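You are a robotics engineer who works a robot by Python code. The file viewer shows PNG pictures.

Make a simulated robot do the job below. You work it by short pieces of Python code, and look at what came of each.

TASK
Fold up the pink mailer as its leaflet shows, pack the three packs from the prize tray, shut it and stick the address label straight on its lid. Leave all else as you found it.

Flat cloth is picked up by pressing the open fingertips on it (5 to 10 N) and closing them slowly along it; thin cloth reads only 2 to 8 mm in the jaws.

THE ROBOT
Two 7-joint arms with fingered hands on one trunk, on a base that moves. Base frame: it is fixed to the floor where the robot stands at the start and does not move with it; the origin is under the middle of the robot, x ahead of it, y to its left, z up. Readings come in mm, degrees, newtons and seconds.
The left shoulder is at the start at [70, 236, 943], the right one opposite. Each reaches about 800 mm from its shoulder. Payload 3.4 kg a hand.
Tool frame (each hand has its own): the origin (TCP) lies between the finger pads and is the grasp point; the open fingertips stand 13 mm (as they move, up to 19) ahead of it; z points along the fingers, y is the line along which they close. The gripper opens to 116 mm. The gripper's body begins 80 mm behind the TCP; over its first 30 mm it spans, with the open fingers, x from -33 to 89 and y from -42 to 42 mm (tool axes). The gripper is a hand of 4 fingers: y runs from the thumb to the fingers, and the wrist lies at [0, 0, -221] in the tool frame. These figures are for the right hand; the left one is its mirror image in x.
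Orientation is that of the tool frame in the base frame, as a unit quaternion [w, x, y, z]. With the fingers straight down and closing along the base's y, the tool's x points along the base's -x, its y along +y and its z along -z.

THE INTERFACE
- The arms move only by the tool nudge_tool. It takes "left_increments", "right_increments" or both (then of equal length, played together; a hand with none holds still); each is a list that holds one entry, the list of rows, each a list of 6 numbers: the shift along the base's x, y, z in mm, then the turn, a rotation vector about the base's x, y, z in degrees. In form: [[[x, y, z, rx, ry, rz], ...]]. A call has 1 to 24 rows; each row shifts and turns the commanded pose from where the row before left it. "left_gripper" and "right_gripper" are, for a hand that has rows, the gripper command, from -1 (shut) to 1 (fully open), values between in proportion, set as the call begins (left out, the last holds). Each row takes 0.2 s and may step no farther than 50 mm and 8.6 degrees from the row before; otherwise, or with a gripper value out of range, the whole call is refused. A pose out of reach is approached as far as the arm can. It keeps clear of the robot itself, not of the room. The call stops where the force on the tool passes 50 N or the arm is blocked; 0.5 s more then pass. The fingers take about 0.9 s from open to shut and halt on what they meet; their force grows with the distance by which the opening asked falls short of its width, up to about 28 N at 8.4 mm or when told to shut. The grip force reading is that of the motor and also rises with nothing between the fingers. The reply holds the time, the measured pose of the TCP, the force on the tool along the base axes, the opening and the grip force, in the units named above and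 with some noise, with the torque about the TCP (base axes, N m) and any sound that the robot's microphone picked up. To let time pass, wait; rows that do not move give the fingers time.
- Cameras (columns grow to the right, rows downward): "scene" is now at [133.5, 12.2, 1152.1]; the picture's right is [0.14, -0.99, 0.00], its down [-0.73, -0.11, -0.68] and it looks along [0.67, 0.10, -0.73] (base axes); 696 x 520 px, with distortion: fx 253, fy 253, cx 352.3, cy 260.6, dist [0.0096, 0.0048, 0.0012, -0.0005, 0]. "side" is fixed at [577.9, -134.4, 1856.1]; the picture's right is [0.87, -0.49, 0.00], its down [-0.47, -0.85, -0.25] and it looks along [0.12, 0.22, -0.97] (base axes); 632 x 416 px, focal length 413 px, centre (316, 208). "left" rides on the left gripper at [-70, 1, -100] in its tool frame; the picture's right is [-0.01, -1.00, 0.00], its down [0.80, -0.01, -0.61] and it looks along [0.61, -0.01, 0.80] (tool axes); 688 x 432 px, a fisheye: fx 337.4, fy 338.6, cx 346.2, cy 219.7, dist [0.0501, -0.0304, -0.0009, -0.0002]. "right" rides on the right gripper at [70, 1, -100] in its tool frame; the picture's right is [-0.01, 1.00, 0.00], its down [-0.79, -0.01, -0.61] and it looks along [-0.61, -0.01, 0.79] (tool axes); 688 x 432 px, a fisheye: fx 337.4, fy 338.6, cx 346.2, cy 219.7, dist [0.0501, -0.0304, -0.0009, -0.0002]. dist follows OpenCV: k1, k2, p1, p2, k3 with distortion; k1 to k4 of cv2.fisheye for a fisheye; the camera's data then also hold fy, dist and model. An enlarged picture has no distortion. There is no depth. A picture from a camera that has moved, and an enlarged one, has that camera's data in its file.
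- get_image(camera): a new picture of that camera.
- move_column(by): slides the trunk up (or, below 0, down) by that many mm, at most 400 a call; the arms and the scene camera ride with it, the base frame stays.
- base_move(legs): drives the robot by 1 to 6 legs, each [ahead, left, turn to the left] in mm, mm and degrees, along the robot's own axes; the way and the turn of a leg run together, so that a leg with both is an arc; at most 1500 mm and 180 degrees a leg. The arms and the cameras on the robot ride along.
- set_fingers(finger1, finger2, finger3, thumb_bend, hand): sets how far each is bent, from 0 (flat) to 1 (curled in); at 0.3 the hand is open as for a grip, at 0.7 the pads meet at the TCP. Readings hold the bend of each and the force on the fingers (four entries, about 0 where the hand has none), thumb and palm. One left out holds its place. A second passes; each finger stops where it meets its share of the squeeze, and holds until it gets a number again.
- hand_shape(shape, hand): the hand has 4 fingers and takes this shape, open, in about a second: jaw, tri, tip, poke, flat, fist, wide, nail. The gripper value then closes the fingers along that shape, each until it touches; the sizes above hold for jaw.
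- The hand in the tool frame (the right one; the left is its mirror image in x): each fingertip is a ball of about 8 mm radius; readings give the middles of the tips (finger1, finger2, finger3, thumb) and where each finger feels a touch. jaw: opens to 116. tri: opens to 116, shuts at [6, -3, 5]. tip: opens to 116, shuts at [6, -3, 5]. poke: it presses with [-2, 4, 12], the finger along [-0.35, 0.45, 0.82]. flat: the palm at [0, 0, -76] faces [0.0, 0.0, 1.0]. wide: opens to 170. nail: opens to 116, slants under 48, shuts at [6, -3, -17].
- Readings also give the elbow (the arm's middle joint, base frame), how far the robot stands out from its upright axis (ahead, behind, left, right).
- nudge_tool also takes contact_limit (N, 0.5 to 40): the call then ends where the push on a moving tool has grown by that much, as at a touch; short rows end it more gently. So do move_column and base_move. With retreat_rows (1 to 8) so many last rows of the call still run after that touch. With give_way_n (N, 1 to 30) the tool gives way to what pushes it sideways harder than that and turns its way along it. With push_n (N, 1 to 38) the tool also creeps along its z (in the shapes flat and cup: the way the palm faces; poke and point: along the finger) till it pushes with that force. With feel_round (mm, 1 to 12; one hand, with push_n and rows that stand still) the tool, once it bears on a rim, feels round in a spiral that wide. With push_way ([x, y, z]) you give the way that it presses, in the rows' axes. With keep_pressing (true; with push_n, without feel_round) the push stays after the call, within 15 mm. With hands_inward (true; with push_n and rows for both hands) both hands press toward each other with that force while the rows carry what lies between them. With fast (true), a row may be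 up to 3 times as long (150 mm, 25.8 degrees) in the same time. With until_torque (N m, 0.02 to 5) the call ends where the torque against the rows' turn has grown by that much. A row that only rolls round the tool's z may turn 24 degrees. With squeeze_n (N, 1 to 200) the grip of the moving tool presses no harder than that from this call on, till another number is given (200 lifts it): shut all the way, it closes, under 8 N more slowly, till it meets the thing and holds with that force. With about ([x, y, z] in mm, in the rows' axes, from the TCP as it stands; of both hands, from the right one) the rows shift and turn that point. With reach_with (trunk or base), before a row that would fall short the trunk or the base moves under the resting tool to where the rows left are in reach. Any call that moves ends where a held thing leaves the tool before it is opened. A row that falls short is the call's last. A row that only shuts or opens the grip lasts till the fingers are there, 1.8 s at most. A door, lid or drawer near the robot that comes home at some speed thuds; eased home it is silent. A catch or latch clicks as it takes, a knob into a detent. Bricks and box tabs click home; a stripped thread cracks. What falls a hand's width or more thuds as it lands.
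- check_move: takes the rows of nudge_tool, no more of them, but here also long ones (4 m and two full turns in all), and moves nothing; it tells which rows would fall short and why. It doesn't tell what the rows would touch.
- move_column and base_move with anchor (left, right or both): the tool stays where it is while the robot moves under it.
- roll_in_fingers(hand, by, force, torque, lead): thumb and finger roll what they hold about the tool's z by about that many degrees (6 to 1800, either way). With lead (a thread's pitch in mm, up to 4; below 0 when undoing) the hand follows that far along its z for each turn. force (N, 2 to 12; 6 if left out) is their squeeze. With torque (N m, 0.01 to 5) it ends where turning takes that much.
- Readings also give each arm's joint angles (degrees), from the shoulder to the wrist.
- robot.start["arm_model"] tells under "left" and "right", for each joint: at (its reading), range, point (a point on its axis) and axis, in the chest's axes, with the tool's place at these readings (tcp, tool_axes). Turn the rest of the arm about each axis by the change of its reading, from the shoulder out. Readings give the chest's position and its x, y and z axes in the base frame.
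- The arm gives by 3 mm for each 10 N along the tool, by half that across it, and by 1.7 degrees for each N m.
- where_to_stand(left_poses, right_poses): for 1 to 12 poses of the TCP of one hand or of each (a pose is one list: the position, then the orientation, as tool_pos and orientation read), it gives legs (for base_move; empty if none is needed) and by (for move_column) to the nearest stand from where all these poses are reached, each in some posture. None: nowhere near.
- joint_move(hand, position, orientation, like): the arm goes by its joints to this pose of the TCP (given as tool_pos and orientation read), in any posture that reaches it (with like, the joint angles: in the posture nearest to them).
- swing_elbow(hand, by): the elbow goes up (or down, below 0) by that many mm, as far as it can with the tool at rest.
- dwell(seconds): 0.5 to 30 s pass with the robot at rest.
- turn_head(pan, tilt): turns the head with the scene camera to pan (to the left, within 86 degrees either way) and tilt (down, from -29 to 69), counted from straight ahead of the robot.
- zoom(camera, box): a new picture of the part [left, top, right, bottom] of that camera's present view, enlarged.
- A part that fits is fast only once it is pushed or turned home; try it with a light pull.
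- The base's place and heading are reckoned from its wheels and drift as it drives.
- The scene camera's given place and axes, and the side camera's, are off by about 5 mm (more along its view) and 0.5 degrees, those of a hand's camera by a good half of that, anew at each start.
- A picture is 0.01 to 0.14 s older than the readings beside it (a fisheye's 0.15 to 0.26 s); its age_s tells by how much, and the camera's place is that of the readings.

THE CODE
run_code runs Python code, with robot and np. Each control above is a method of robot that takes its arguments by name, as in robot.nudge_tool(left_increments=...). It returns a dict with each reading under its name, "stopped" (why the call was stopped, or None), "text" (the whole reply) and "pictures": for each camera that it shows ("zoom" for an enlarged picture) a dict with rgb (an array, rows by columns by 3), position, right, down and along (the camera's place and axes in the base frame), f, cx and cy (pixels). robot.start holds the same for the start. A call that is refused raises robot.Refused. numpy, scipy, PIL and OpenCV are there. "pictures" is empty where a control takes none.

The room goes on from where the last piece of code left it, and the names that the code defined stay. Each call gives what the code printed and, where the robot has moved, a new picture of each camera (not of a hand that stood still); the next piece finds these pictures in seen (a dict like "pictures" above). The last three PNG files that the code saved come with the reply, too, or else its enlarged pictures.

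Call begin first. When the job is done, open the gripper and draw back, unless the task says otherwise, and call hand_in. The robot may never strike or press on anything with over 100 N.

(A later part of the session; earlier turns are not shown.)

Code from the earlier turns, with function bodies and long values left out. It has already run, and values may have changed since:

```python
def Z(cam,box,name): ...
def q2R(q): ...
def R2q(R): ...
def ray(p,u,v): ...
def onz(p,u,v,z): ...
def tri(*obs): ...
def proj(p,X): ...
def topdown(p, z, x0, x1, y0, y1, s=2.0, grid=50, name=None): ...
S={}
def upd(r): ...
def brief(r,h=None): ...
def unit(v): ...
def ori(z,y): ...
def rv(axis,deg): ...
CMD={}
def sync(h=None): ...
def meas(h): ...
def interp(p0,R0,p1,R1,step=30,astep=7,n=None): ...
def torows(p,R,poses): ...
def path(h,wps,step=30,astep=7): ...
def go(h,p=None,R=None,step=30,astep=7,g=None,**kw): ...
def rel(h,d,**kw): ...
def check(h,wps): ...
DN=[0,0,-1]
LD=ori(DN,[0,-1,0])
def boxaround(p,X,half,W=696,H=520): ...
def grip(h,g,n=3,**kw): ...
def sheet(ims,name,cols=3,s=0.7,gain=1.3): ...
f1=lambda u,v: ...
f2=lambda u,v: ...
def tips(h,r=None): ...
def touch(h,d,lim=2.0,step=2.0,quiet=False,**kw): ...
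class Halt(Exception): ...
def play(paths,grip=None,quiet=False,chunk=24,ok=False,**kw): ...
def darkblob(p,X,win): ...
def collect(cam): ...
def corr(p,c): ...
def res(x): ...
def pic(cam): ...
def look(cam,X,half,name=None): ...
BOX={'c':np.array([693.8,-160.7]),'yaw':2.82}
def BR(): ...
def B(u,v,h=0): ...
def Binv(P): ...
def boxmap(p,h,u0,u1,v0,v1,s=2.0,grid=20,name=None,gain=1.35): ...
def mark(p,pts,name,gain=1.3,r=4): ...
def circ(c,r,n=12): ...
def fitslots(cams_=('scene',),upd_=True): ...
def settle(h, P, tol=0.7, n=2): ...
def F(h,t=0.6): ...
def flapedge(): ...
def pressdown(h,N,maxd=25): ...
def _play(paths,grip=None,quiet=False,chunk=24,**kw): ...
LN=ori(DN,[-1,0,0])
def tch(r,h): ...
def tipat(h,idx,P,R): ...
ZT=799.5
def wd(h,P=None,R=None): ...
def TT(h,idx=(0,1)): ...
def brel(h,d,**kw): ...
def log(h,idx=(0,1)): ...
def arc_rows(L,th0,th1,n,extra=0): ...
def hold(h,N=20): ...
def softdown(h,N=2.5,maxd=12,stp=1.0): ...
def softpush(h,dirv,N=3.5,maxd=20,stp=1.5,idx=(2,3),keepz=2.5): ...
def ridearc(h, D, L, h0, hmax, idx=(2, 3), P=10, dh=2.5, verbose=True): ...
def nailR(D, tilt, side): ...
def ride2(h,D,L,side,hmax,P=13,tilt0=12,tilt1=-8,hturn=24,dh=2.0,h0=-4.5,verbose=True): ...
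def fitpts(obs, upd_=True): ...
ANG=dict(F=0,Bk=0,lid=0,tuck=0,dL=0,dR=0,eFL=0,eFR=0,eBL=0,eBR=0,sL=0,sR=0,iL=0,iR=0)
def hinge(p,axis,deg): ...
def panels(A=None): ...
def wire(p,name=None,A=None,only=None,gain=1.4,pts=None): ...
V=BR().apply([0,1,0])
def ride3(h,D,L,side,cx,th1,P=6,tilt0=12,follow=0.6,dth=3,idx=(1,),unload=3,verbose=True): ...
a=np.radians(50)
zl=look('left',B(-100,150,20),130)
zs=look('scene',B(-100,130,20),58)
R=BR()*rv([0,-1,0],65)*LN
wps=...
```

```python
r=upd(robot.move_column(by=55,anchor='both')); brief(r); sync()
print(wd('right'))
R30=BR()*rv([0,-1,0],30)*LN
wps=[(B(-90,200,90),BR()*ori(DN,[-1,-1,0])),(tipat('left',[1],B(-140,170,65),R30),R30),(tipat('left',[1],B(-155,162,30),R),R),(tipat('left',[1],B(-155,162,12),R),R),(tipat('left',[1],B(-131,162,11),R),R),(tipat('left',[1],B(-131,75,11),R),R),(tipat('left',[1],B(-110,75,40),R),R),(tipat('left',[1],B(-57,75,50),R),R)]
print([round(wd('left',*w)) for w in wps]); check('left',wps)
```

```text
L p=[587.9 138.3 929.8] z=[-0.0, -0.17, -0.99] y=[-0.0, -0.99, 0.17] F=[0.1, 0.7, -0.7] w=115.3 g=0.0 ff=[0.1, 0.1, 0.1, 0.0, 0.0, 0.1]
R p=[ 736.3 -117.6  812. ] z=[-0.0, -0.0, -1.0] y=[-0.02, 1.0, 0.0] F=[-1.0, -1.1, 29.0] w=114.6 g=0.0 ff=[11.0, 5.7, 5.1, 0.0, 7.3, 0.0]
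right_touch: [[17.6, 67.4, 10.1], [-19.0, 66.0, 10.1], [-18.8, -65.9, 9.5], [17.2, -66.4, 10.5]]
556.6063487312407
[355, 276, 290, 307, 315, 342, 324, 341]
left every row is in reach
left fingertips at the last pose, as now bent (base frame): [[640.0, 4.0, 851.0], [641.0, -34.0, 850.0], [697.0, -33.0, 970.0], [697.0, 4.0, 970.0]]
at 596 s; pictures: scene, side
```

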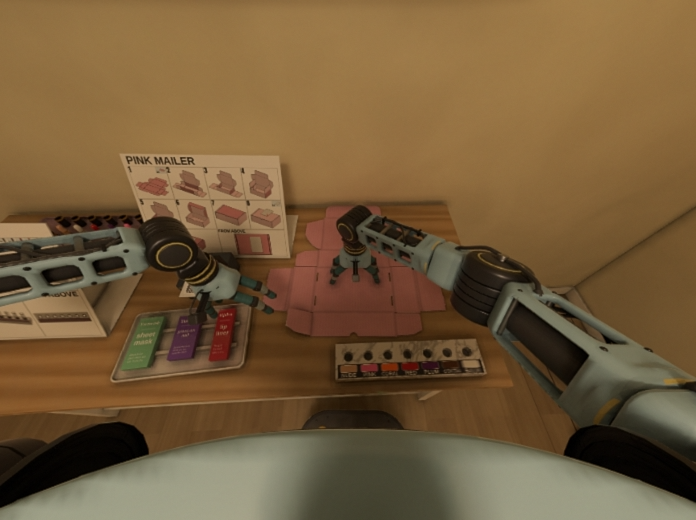

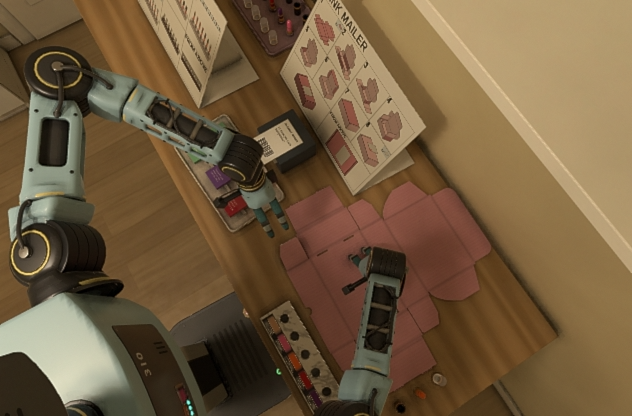

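```python
hold('right',24)
play({'left':path('left',wps[:3],step=20)},quiet=True)
go('left',tipat('left',[1],B(-152,162,13),R),R,step=6,quiet=True); log('left',(1,))
go('left',tipat('left',[1],B(-132,162,12),R),R,step=5,quiet=True); log('left',(1,))
for v in [150,140,130,120,110,100]:
    go('left',tipat('left',[1],B(-132,v,12),R),R,step=4,quiet=True); log('left',(1,))
    if np.linalg.norm(S['left_ft_force'])>12: break
z=look('left',B(-120,120,20),140,'a.png')
```

```text
right [ 736.5 -118.   812.6] F [-1.8, 0.5, 24.4] w 115.8 ff [6.5, 6.6, 5.1, 0.0, 5.9, 0.0]
[-152.5  161.5   12.5] F [-0.6  0.2 -0.3] [0.1, 0.1, 0.1, 0.0, 0.0] [] []
[-132.9  162.2   11.6] F [-0.2  0.1 -0.1] [0.0, 0.1, 0.1, 0.0, 0.0] [] []
[-132.9  150.9   10.4] F [0.5 0.5 0.2] [0.0, 0.3, 0.1, 0.1, 0.1] [] []
[-133.   140.7   11.6] F [-0.6  1.3  0.1] [0.1, 1.0, 0.1, 0.1, 0.1] ['[-, [23.1, 57.9, -4.1], -, -]'] []
[-134.2  131.3   10.5] F [-0.4  1.2 -0.4] [0.1, 1.4, 0.1, 0.1, 0.0] ['[-, [23.1, 58.7, -4.9], -, -]'] []
[-133.5  122.6   10.9] F [-1.6  3.2  0.4] [0.0, 3.3, 0.0, 0.0, 0.0] ['[-, [24.2, 60.6, -1.4], -, -]'] []
[-132.9  114.3   13.2] F [-1.9  8.3  2.2] [0.0, 8.8, 0.1, 0.0, 0.0] ['[-, [23.7, 68.4, 8.5], -, -]'] []
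[-134.1  105.7   10.4] F [-0.9 11.5  4.3] [0.0, 11.4, 0.0, 0.0, 0.0] ['[-, [23.7, 69.2, 6.5], -, -]'] []
at 613 s; pictures: scene, left, side, a.png
```

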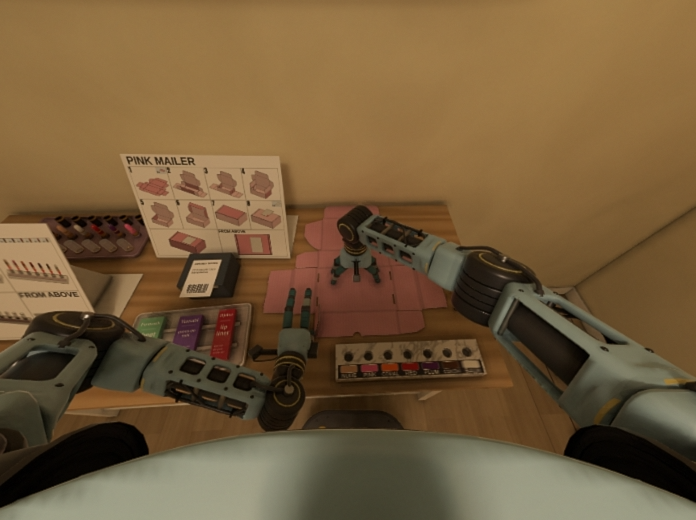

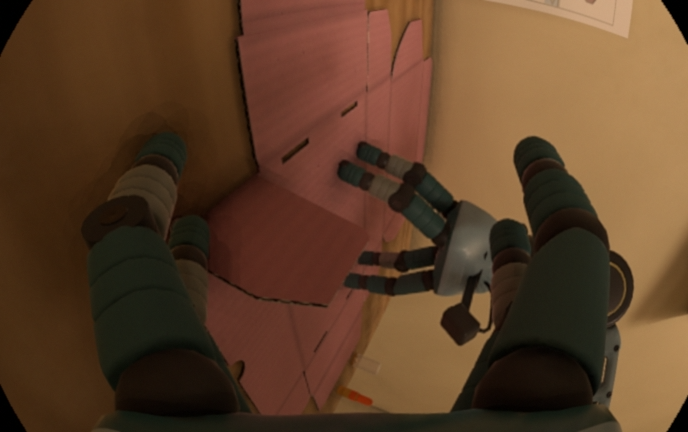

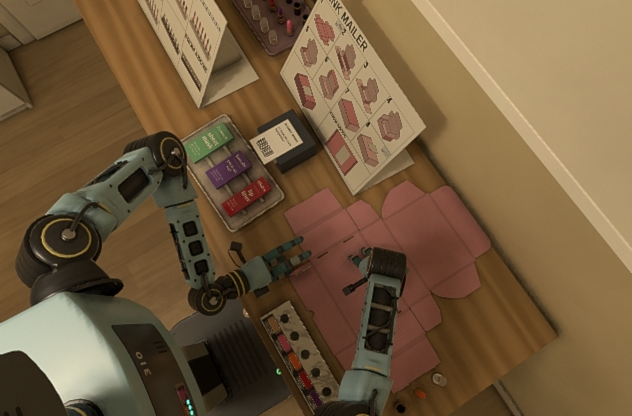

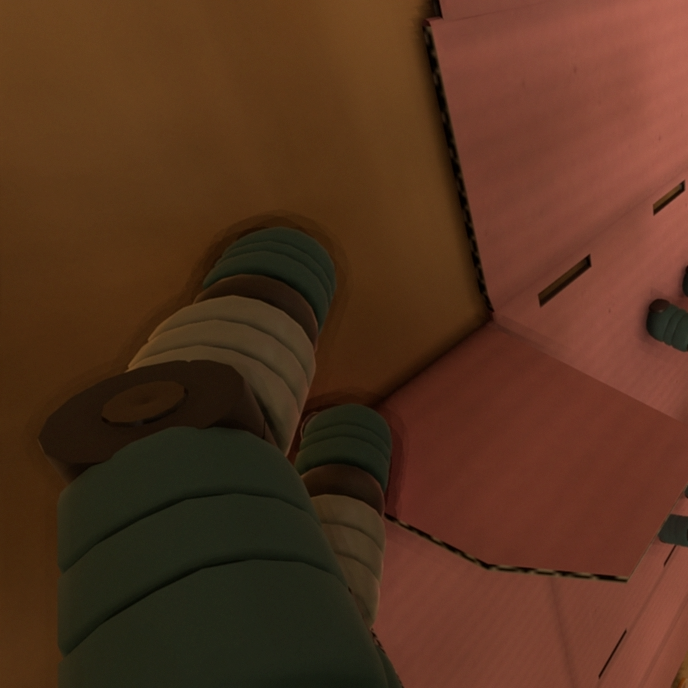

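```python
go('left',tipat('left',[1],B(-134,175,13),R),R,step=8,quiet=True)
go('left',tipat('left',[1],B(-155,175,30),R),R,step=10,quiet=True)
go('left',tipat('left',[1],B(-140,175,65),R30),R30,step=15,quiet=True)
go('left',B(-90,190,110),BR()*ori(DN,[-1,-1,0]),step=15,quiet=True)
go('left',B(-95,140,130),BR()*LD,step=15,quiet=True)
fitslots(('scene','scene','left'))
zl=look('left',B(-100,130,20),130); zs=look('scene',B(-70,60,20),80)
wire(zl,'a.png',dict(eFL=65),only=['F','eFL','sL','base']);wire(zs,'b.png',dict(eFL=65),only=['F','eFL','sL','base']);
```

```text
slots 5 c [ 697.3 -116.6] yaw 1.72 err 0.7
at 624 s; pictures: scene, left, side, a.png, b.png
```

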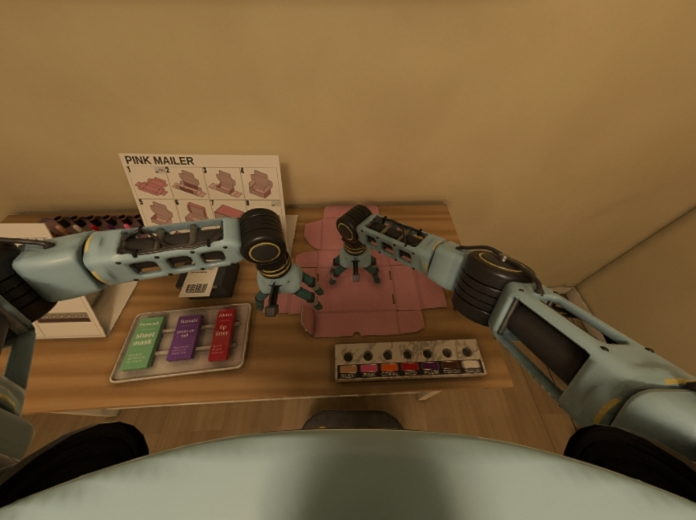

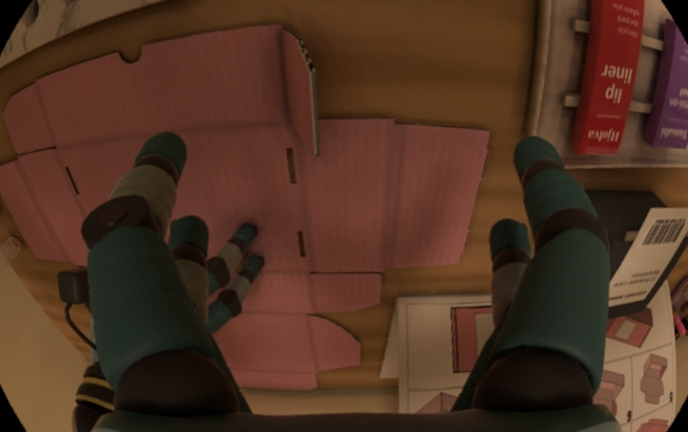

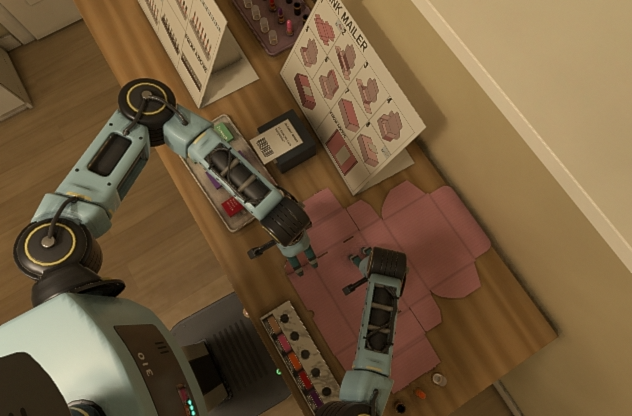

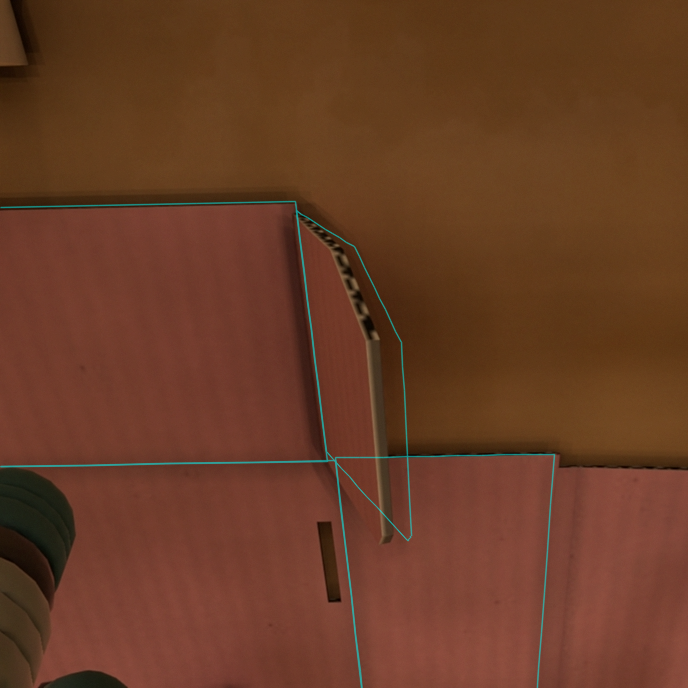

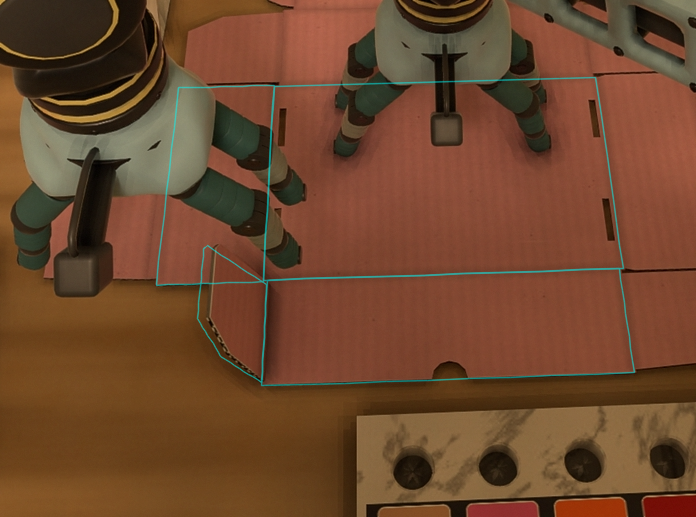

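```python
ANG['eFL']=70
def BW(x): return np.r_[BOX['c'],ZT]+BR().apply(np.array(x,float))
be=np.radians(70); eb=np.array([0,np.cos(be),np.sin(be)]); ea=np.array([-1.,0,0]); en=np.array([0,-np.sin(be),np.cos(be)])
pc=np.array([-73,113,1.5])+ea*33+eb*40
zt=-(eb*np.cos(np.radians(22))+ea*np.sin(np.radians(22)))
Rg=BR()*ori(zt,en)
Pg=BW(pc)-Rg.apply([0,0,5])
play({'left':path('left',[(Pg-Rg.apply([0,0,60]),Rg)],step=15)},grip={'left':-0.3},quiet=True)
go('left',Pg,Rg,step=8,quiet=True); print(Binv(tips('left')))
r=grip('left',-1,n=7,squeeze_n=22); print(Binv(tips('left')))
z=look('left',Pg,150,'a.png')
```

```text
[[-122.4  101.    41.2]
 [ -87.4  106.3   55.3]
 [ -88.2  159.1   35.4]
 [-122.6  153.    22.2]]
L p=[586.9   9.7 841.7] z=[0.38, -0.31, -0.87] y=[0.03, -0.94, 0.35] F=[-0.1, -2.3, -0.3] w=0.1 g=22.1 ff=[20.0, 19.3, 20.1, 0.0, 18.8, 0.1]
left_touch: [[-18.2, 2.9, 3.6], [17.3, 1.8, 4.1], [19.0, -2.2, 3.8], [-18.2, -0.3, 3.4]]
right_touch: [[19.0, 66.0, 10.1], [-19.4, 65.5, 10.3], [-18.7, -65.9, 10.7], [19.0, -65.1, 11.1]]
[[-123.3  118.    34.4]
 [ -87.9  124.3   48.2]
 [ -87.1  135.2   43. ]
 [-122.9  130.8   31.7]]
at 631 s; pictures: scene, left, side, a.png
```

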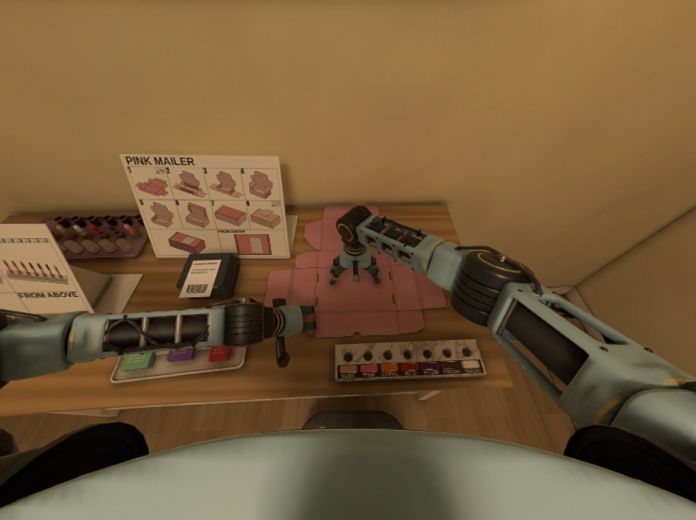

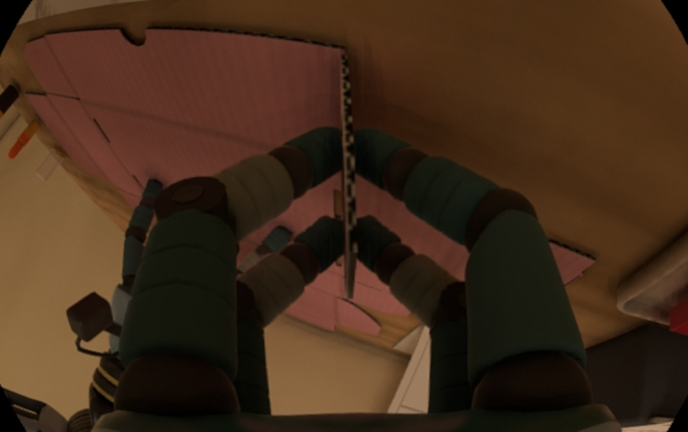

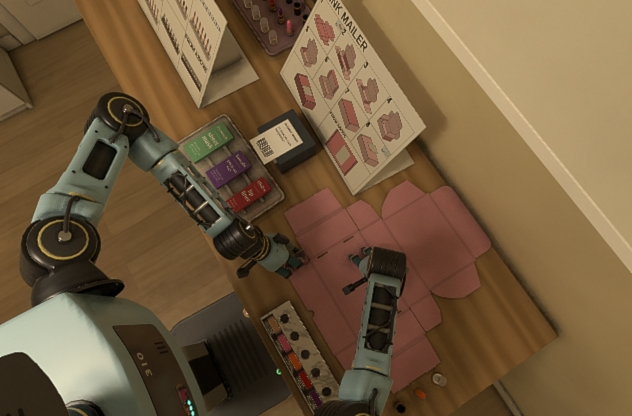

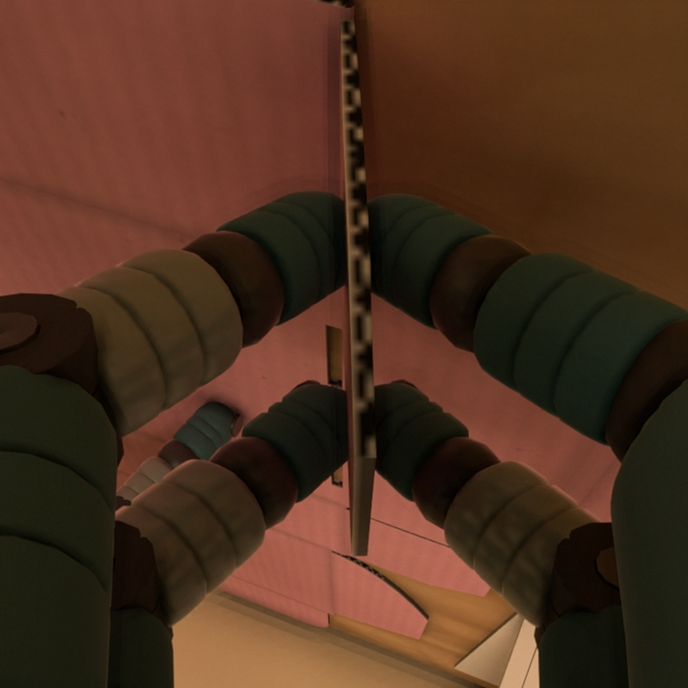

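```python
def swing(h,pivot,axis,deg,dth=4,start=None):
    p0,R0=CMD[h] if start is None else start; n=int(np.ceil(abs(deg)/dth)); out=[]
    for i in range(n):
        Rk=rv(axis,deg*(i+1)/n); out.append((np.array(pivot)+Rk.apply(p0-pivot),Rk*R0))
    return out
V=BR().apply([0,1,0]);U=BR().apply([1,0,0])
for k in range(4):
    r=play({'left':swing('left',B(-73,0,1.5),V,15,dth=3)},quiet=True); print(15*(k+1),r['left_ft_force'],r['left_torque'],r['left_finger forces'],r['right_ft_force'])
zs=look('scene',B(-70,0,20),80); wire(zs,'b.png',dict(F=60),only=['F','eFL','eFR','sL','base']);
```

```text
15 [-0.8, 0.0, -1.2] [0.01, -0.15, 0.01] [18.7, 21.5, 20.5, 0.1, 19.4, 0.1] [0.1, -1.7, 23.9]
30 [-1.7, -0.1, 0.2] [0.02, -0.2, -0.01] [18.1, 22.5, 20.6, 0.0, 20.5, 0.0] [0.4, -1.1, 22.4]
45 [-3.5, -1.0, 2.4] [0.0, -0.07, -0.01] [19.6, 21.7, 21.1, 0.1, 19.7, 0.1] [1.1, -1.3, 22.9]
60 [-2.1, -1.2, 4.5] [-0.01, -0.02, 0.05] [19.7, 21.7, 21.2, 0.0, 19.8, 0.1] [0.8, -0.8, 22.8]
at 637 s; pictures: scene, left, side, b.png
```

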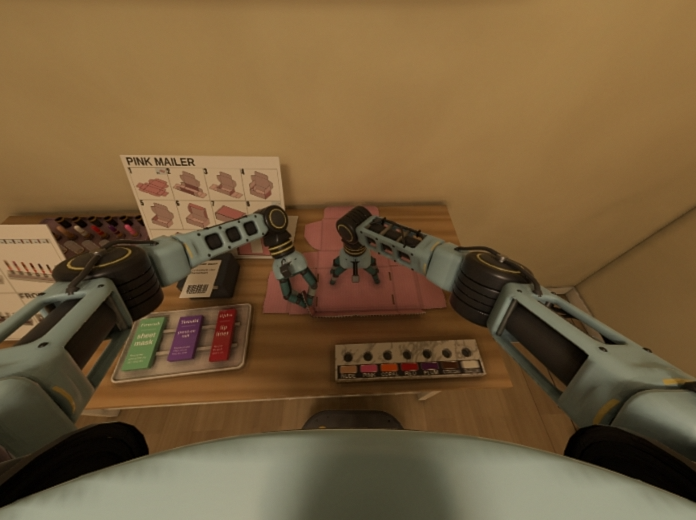

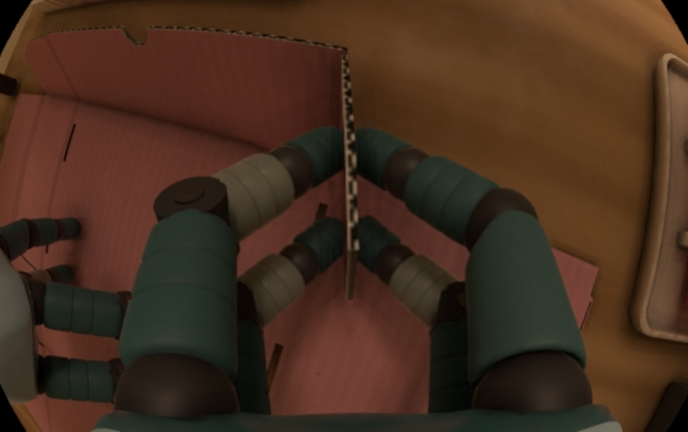

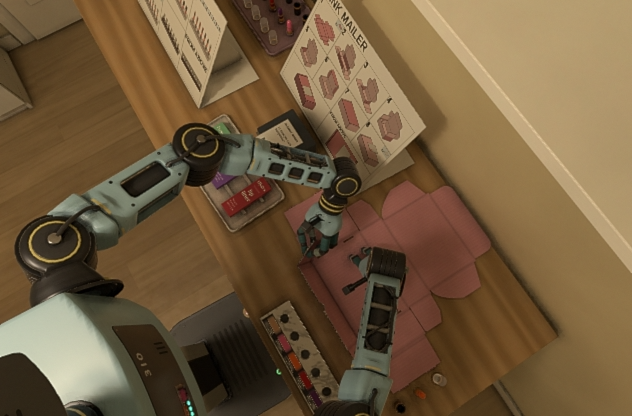

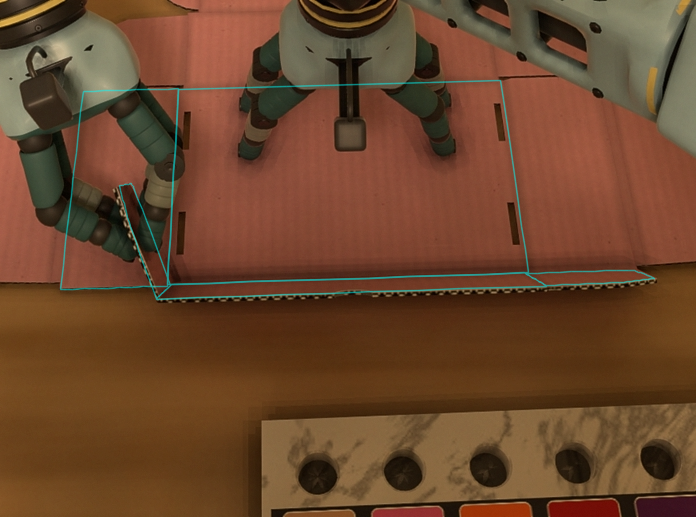

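```python
for k in range(3):
    r=play({'left':swing('left',B(-73,0,1.5),V,-8,dth=3)},quiet=True); print(60-8*(k+1),r['left_ft_force'],r['left_torque'],np.round(np.dot(np.array(r['left_torque'])+np.cross((CMD['left'][0]-B(-73,0,1.5))/1000,r['left_ft_force']),V),2))
grip('left',-0.45,n=4,squeeze_n=200,quiet=True)
go('left',CMD['left'][0]-CMD['left'][1].apply([0,0,60]),step=12,quiet=True)
go('left',B(-95,160,130),BR()*LD,step=15,g=1,quiet=True)
fitslots(('scene','scene','left'))
zl=look('left',B(-100,130,20),130); zs=look('scene',B(-70,0,20),80)
wire(zl,'a.png',dict(F=35),only=['F','eFL','sL','base']);wire(zs,'b.png',dict(F=35),only=['F','eFL','eFR','sL','base']);
```

```text
52 [-2.6, -0.4, 2.2] [-0.02, 0.0, -0.02] -0.16
44 [-1.6, -2.1, 0.3] [-0.06, 0.03, 0.03] -0.06
36 [-0.4, -0.2, -0.4] [0.0, -0.05, 0.0] -0.07
slots 4 c [ 697.9 -116. ] yaw 1.46 err 2.1
at 646 s; pictures: scene, left, side, a.png, b.png
```

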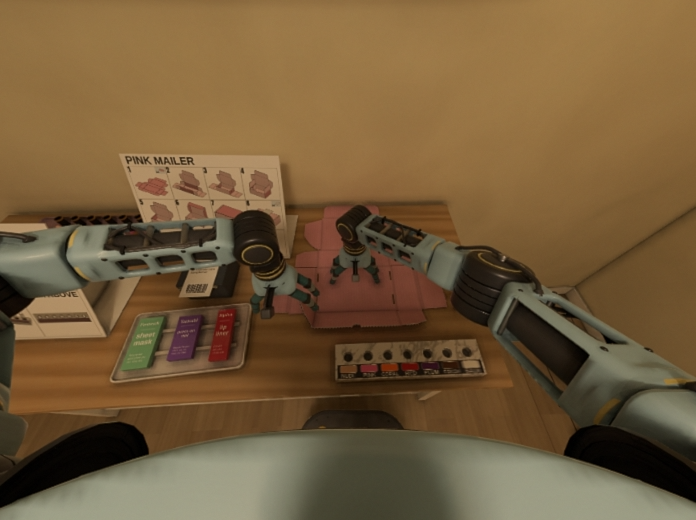

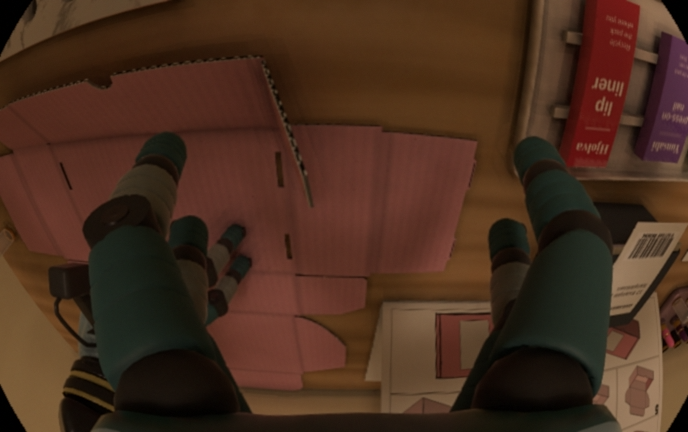

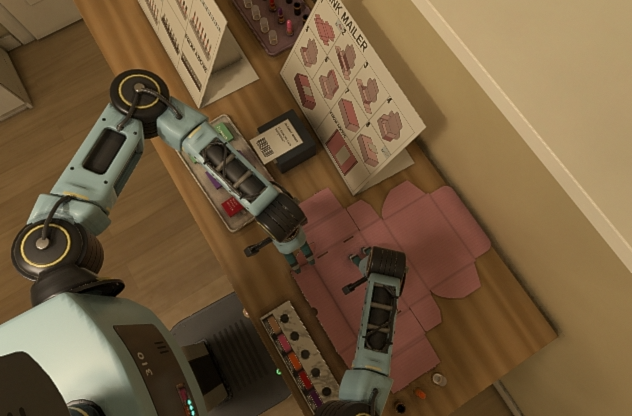

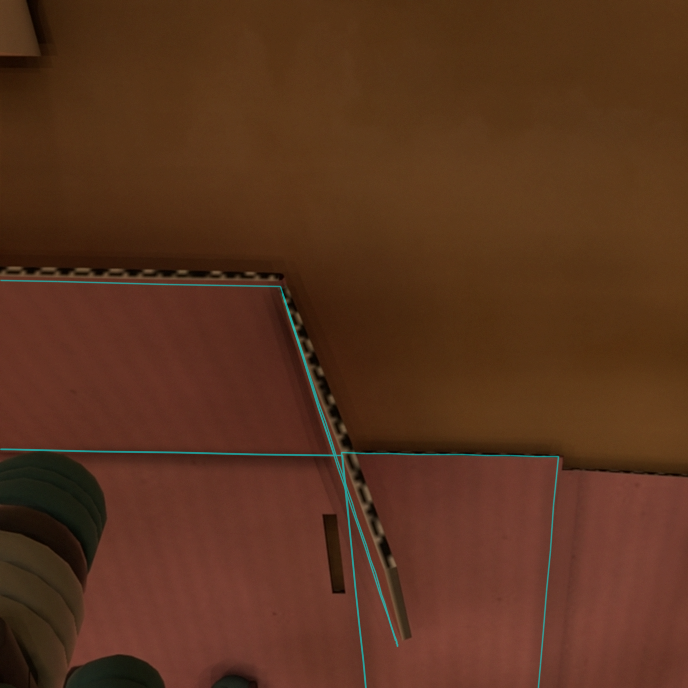

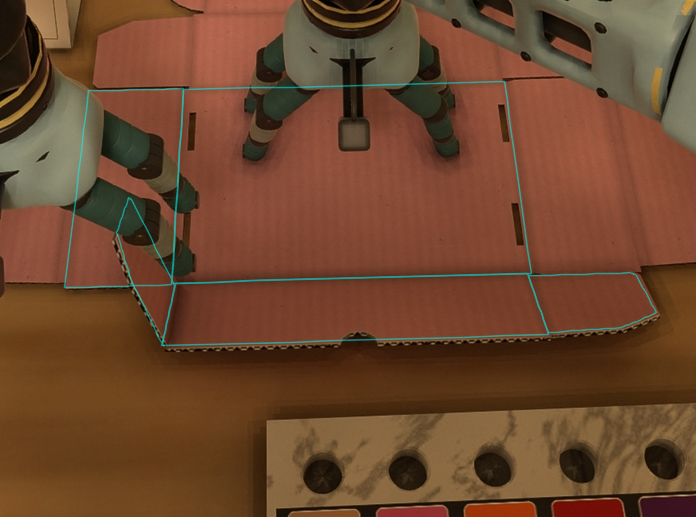

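```python
ANG['F']=33
def earpt(k,a,b,beta,off,theta=None):
    # k like 'FL'; returns box coords; off>0 on the inner side
    fb=-1 if k[0]=='F' else 1; s=1 if k[1]=='L' else -1
    th=np.radians(ANG['F' if fb<0 else 'Bk'] if theta is None else theta); be=np.radians(beta)
    H=np.array([-73 if fb<0 else 75,113*s,1.5]); ea=np.array([fb*np.cos(th),0,np.sin(th)]); nw=np.array([-fb*np.sin(th),0,np.cos(th)]); vv=np.array([0,s,0.])
    return H+a*ea+b*(np.cos(be)*vv+np.sin(be)*nw)+off*(-np.sin(be)*vv+np.cos(be)*nw)
R=BR()*rv([1,0,0],18)*LD; print(R.apply([0,0,1]))
pts=[BW(earpt('FL',45,42,b,10)) for b in np.arange(90,-6,-8)]
print(Binv(pts[0]),Binv(pts[-1]))
play({'left':path('left',[(tipat('left',[0],pts[0]+[0,0,60],R),R),tipat('left',[0],pts[0],R)],step=15)},quiet=True); log('left',(0,))
for k in range(1,len(pts),3):
    play({'left':[(tipat('left',[0],p,R),R) for p in pts[k:k+3]]},quiet=True); log('left',(0,))
zs=look('scene',B(-100,110,20),70,'b.png')
```

```text
[-0.   0.3 -1. ]
[-87.9 103.   61.2] [-104.5  154.6   35.6]
[-87.5 106.3  61.5] F [ 1.2 -0.5 -0.3] [0.0, 0.0, 0.1, 0.0, 0.0] [] []
[-87.3 123.5  61.8] F [-0.8 -0.3 -0.2] [0.0, 0.0, 0.0, 0.0, 0.1] [] []
[-90.6 137.6  58.1] F [-0.9 -1.1 -0.1] [0.5, 0.1, 0.0, 0.1, 0.1] ['[[-21.3, 62.9, 11.3], -, -, -]'] []
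[-98.2 153.3  44.3] F [ 0.5 -0.5  0.3] [0.5, 0.0, 0.0, 0.1, 0.0] ['[[-21.6, 65.6, 10.8], -, -, -]'] []
[-104.1  157.5   36.9] F [ 1.2  0.6 -0.3] [0.6, 0.1, 0.0, 0.0, 0.0] ['[[-22.7, 73.7, 9.3], -, -, -]'] []
at 653 s; pictures: scene, left, side, b.png
```

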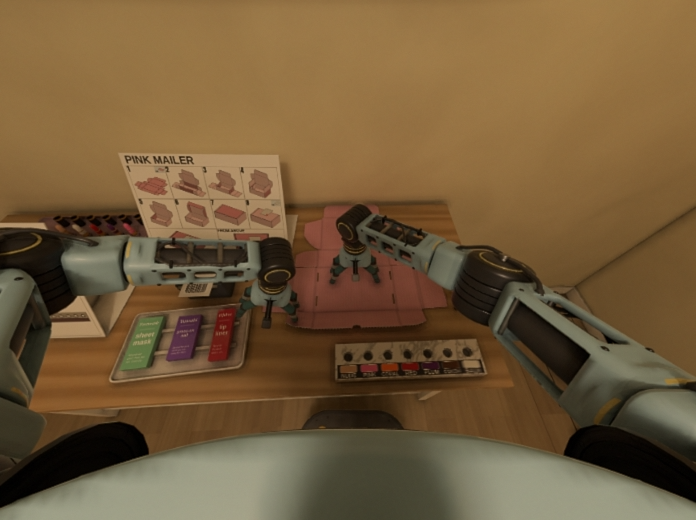

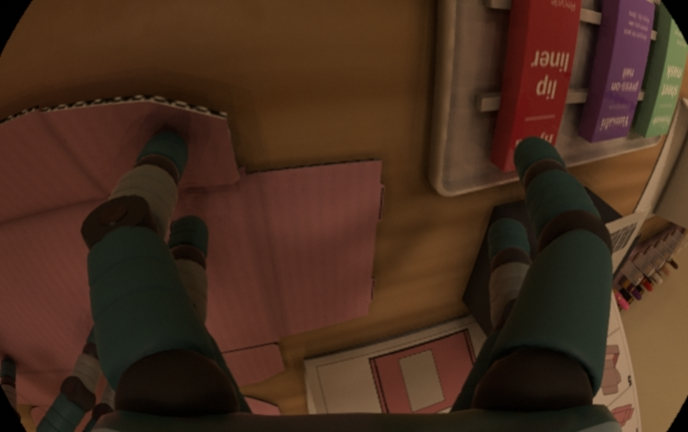

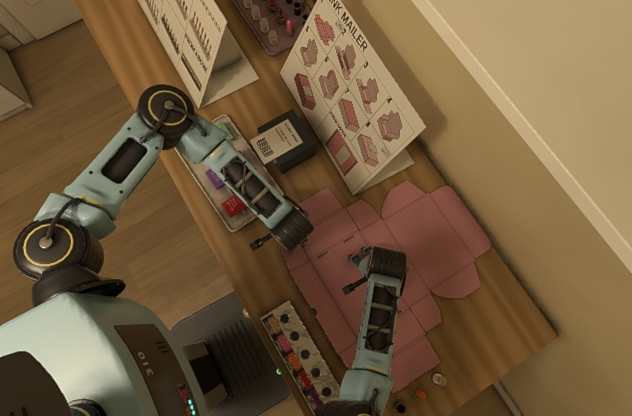

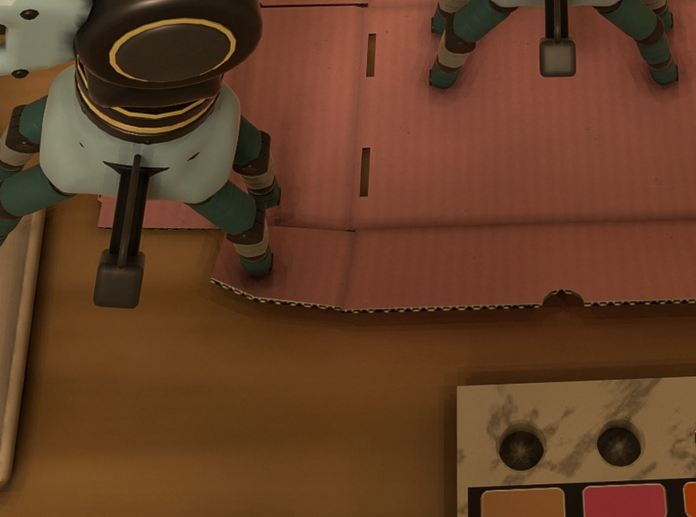

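```python
rel('left',[0,0,70],step=15,quiet=True)
def wallframe(fb,theta):
    th=np.radians(theta); H=np.array([-73 if fb<0 else 75,0,1.5]); return H,np.array([fb*np.cos(th),0,np.sin(th)]),np.array([-fb*np.sin(th),0,np.cos(th)])
H,ea,nw=wallframe(-1,55)
Rg=BR()*ori(-ea,-nw); Pg=BW(H+ea*48+[0,113,0])-Rg.apply([0,0,5])
wps=[(B(-110,160,125),BR()*ori(DN,[-1,-1,0])),(Pg-Rg.apply([0,0,50]),Rg),(Pg,Rg)]
print([round(wd('left',*w)) for w in wps]); check('left',wps+swing('left',B(-73,0,1.5),V,62,dth=20,start=(Pg,Rg)))
play({'left':path('left',wps[:2],step=15)},grip={'left':0.0},quiet=True)
zl=look('left',B(-100,113,30),150); wire(zl,'a.png',dict(eFL=27),only=['F','eFL','sL','base'])
zs=look('scene',B(-70,60,20),80); wire(zs,'b.png',dict(eFL=27),only=['F','eFL','sL','base']);
```

```text
[327, 278, 322]
left every row is in reach
left fingertips at the last pose, as now bent (base frame): [[585.0, 15.0, 874.0], [585.0, -23.0, 873.0], [703.0, -20.0, 813.0], [702.0, 18.0, 814.0]]
at 658 s; pictures: scene, left, side, a.png, b.png
```

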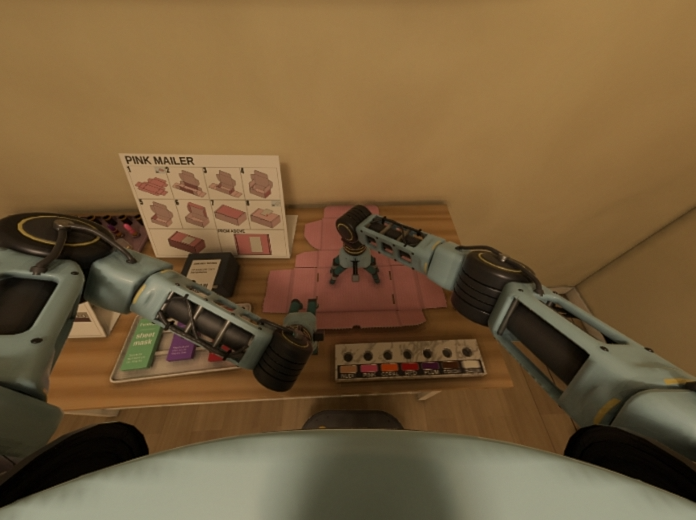

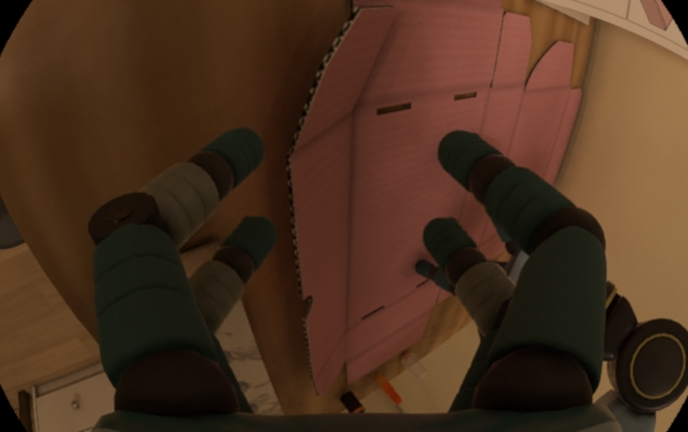

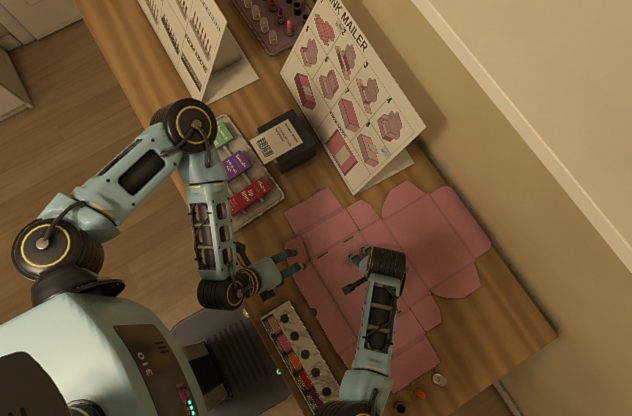

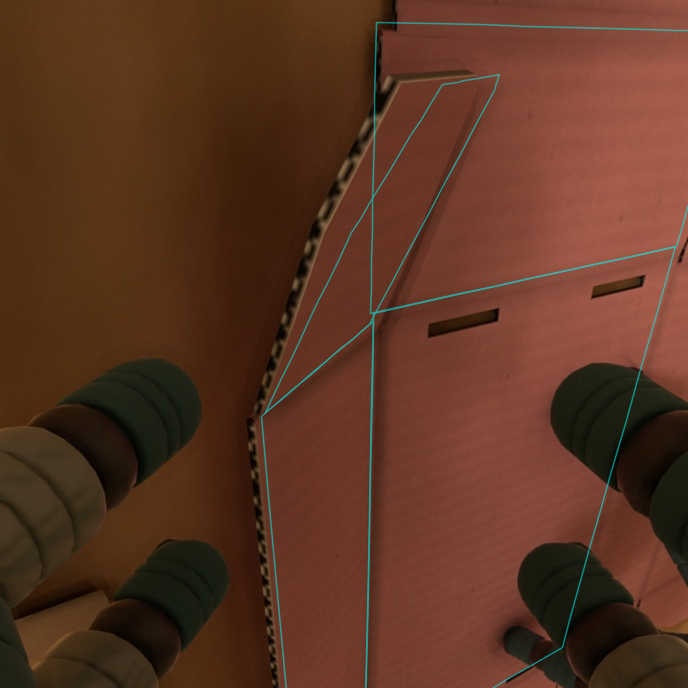

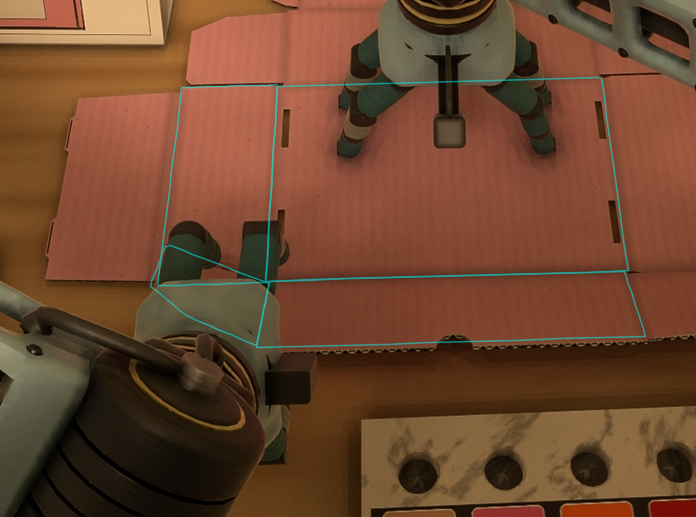

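```python
go('left',Pg,Rg,step=10,quiet=True); log('left')
grip('left',-1,n=7,squeeze_n=12)
def mom(r,h,piv,ax): return round(float(np.dot(np.array(r[h+'_torque'])+np.cross((np.array(r[h+'_tool_pos'])-piv)/1000,r[h+'_ft_force']),ax)),2)
th=55
for d in [20,20,12,11]:
    r=play({'left':swing('left',B(-73,0,1.5),V,d,dth=3)},quiet=True); th+=d; print(th,r['left_ft_force'],mom(r,'left',B(-73,0,1.5),V),r['left_gripper_width'],r['right_ft_force'])
zs=look('scene',B(-50,0,20),80); wire(zs,'a.png',dict(F=118,eFL=0),only=['F','eFL','eFR','sL','base'])
robot.dwell(seconds=1)
r=play({'left':swing('left',B(-73,0,1.5),V,-28,dth=3)},quiet=True); print(r['left_ft_force'],mom(r,'left',B(-73,0,1.5),V))
grip('left',-0.2,n=4,squeeze_n=200,quiet=True)
rel('left',[0,0,55],step=12,quiet=True)
zl=look('left',B(-73,60,40),150); wire(zl,'b.png',dict(F=90,eFL=17),only=['F','eFL','sL','base']);
```

```text
[-130.3  114.6   20.9] F [0.2 1.1 0.6] [0.0, 0.0, 0.0, 0.0, 0.0] [] []
L p=[592.7  -4.1 844.1] z=[0.57, 0.01, -0.82] y=[-0.82, -0.02, -0.57] F=[0.2, 2.9, 0.3] w=4.4 g=12.5 ff=[10.2, 5.5, 4.9, 0.0, 8.6, 0.1]
left_touch: [[-17.0, 8.0, 2.1], [18.4, 16.3, 0.4], [19.2, 13.2, -0.2], [-19.3, 2.8, 4.4]]
right_touch: [[19.0, 65.1, 10.1], [-18.8, 66.3, 10.1], [-19.2, -66.0, 10.4], [17.6, -65.9, 11.2]]
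75 [-3.5, 0.5, -3.0] -0.27 4.5 [0.4, 0.7, 22.8]
95 [-3.3, -0.4, -3.6] -0.22 4.4 [1.0, -0.7, 23.3]
107 [-3.0, 0.4, -0.9] -0.19 4.4 [0.6, -0.8, 22.7]
118 [-9.9, 0.8, 2.9] -0.62 4.4 [3.0, -0.4, 23.8]
[-0.4, 2.3, 0.6] -0.04
at 680 s; pictures: scene, left, side, a.png, b.png
```

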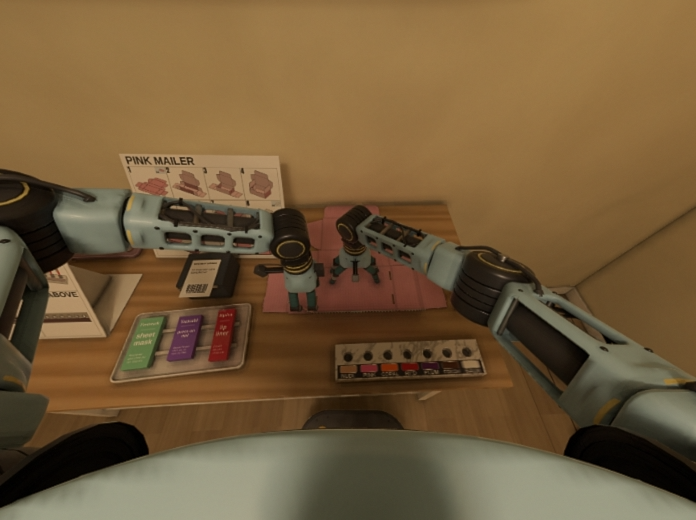

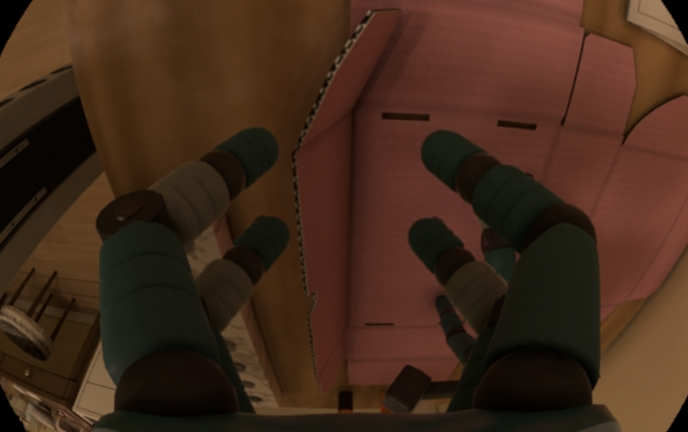

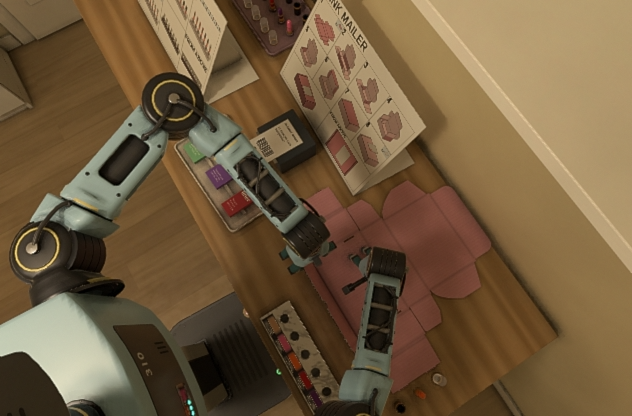

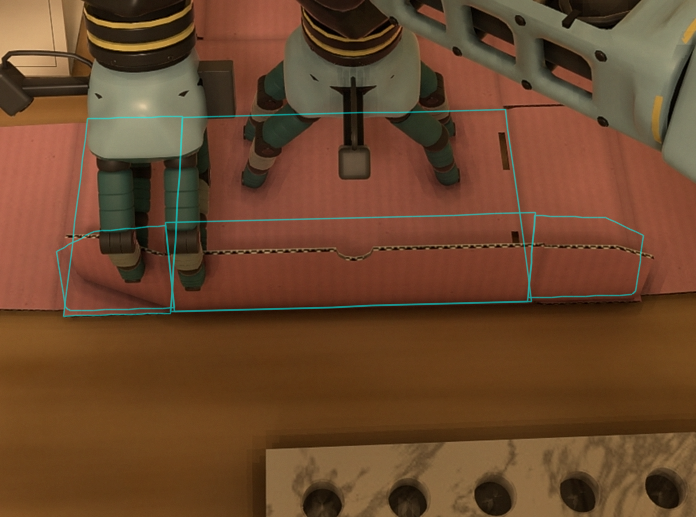

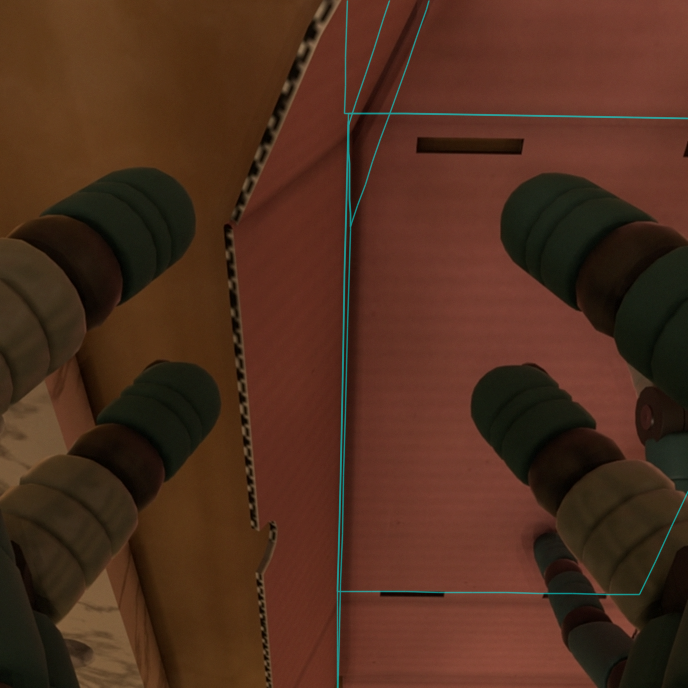

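```python
ANG['F']=70;ANG['eFL']=17
def forkF(theta,psi,w=20,a=48,lean=0):
    H,ea,nw=wallframe(-1,theta); _,ea2,nw2=wallframe(-1,theta-lean)
    R=BR()*rv(ea2,psi)*ori(-ea2,-nw2)
    P=BW(H+ea*a+[0,97,0]-nw*9.0)-R.apply([19,w,5])
    return P,R
P0,R0=forkF(70,0); P0=P0+BR().apply(wallframe(-1,70)[2])*(-11)
play({'left':path('left',[(P0-R0.apply([0,0,50]),R0)],step=15)},grip={'left':-0.2},quiet=True)
go('left',P0,R0,step=10,quiet=True); log('left')
grip('left',-0.585,n=4); print(S['left_fingertips'])
play({'left':path('left',[forkF(72,15),forkF(78,24)],step=4,astep=4)},quiet=True); log('left')
for th,ps in [(86,30),(93,36),(100,38)]:
    play({'left':path('left',[forkF(th,ps)],step=4,astep=3)},quiet=True); log('left')
zs=look('scene',B(-50,0,20),80); wire(zs,'a.png',dict(F=100,eFL=-15),only=['F','eFL','eFR','sL','base']);
```

```text
[-119.   118.    37.1] F [-1.3  0.1 -0.1] [0.1, 0.0, 0.0, 0.0, 0.1] [] []
L p=[604.   -0.2 851.5] z=[0.34, 0.01, -0.94] y=[-0.94, -0.03, -0.34] F=[-0.1, 0.5, 0.2] w=24.9 g=0.1 ff=[0.1, 0.0, 0.1, 0.1, 0.0, 0.1]
right_touch: [[19.0, 65.7, 9.9], [-19.4, 66.5, 9.8], [-18.6, -66.4, 10.2], [19.1, -65.7, 10.7]]
[[-18.5, 20.0, 5.0], [19.1, 19.8, 4.6], [19.2, -19.1, 4.9], [-17.7, -19.9, 3.7]]
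[-100.   116.1   46.7] F [ 0.1 -0.9 -0.2] [0.0, 2.0, 0.0, 0.0, 0.5] ['[-, [20.8, 16.2, 3.8], -, [-22.0, -13.4, 4.7]]'] []
[-89.2 118.2  51.5] F [-1.  -0.6 -0.4] [0.1, 2.1, 0.0, 0.1, 0.3] ['[-, [21.7, 11.9, 3.8], -, -]'] []
[-90.6 115.7  53.2] F [-2.5  0.3 -1.5] [0.1, 3.1, 0.1, 0.0, 0.4] ['[-, [21.9, 17.3, 3.7], -, [-21.4, -13.2, 4.7]]'] []
[-85.2 114.7  56. ] F [-4.2  0.6  0.5] [0.0, 3.5, 0.1, 0.0, 0.4] ['[-, [21.8, 17.9, 4.6], -, [-23.1, -13.3, 5.0]]'] []
at 691 s; pictures: scene, left, side, a.png
```

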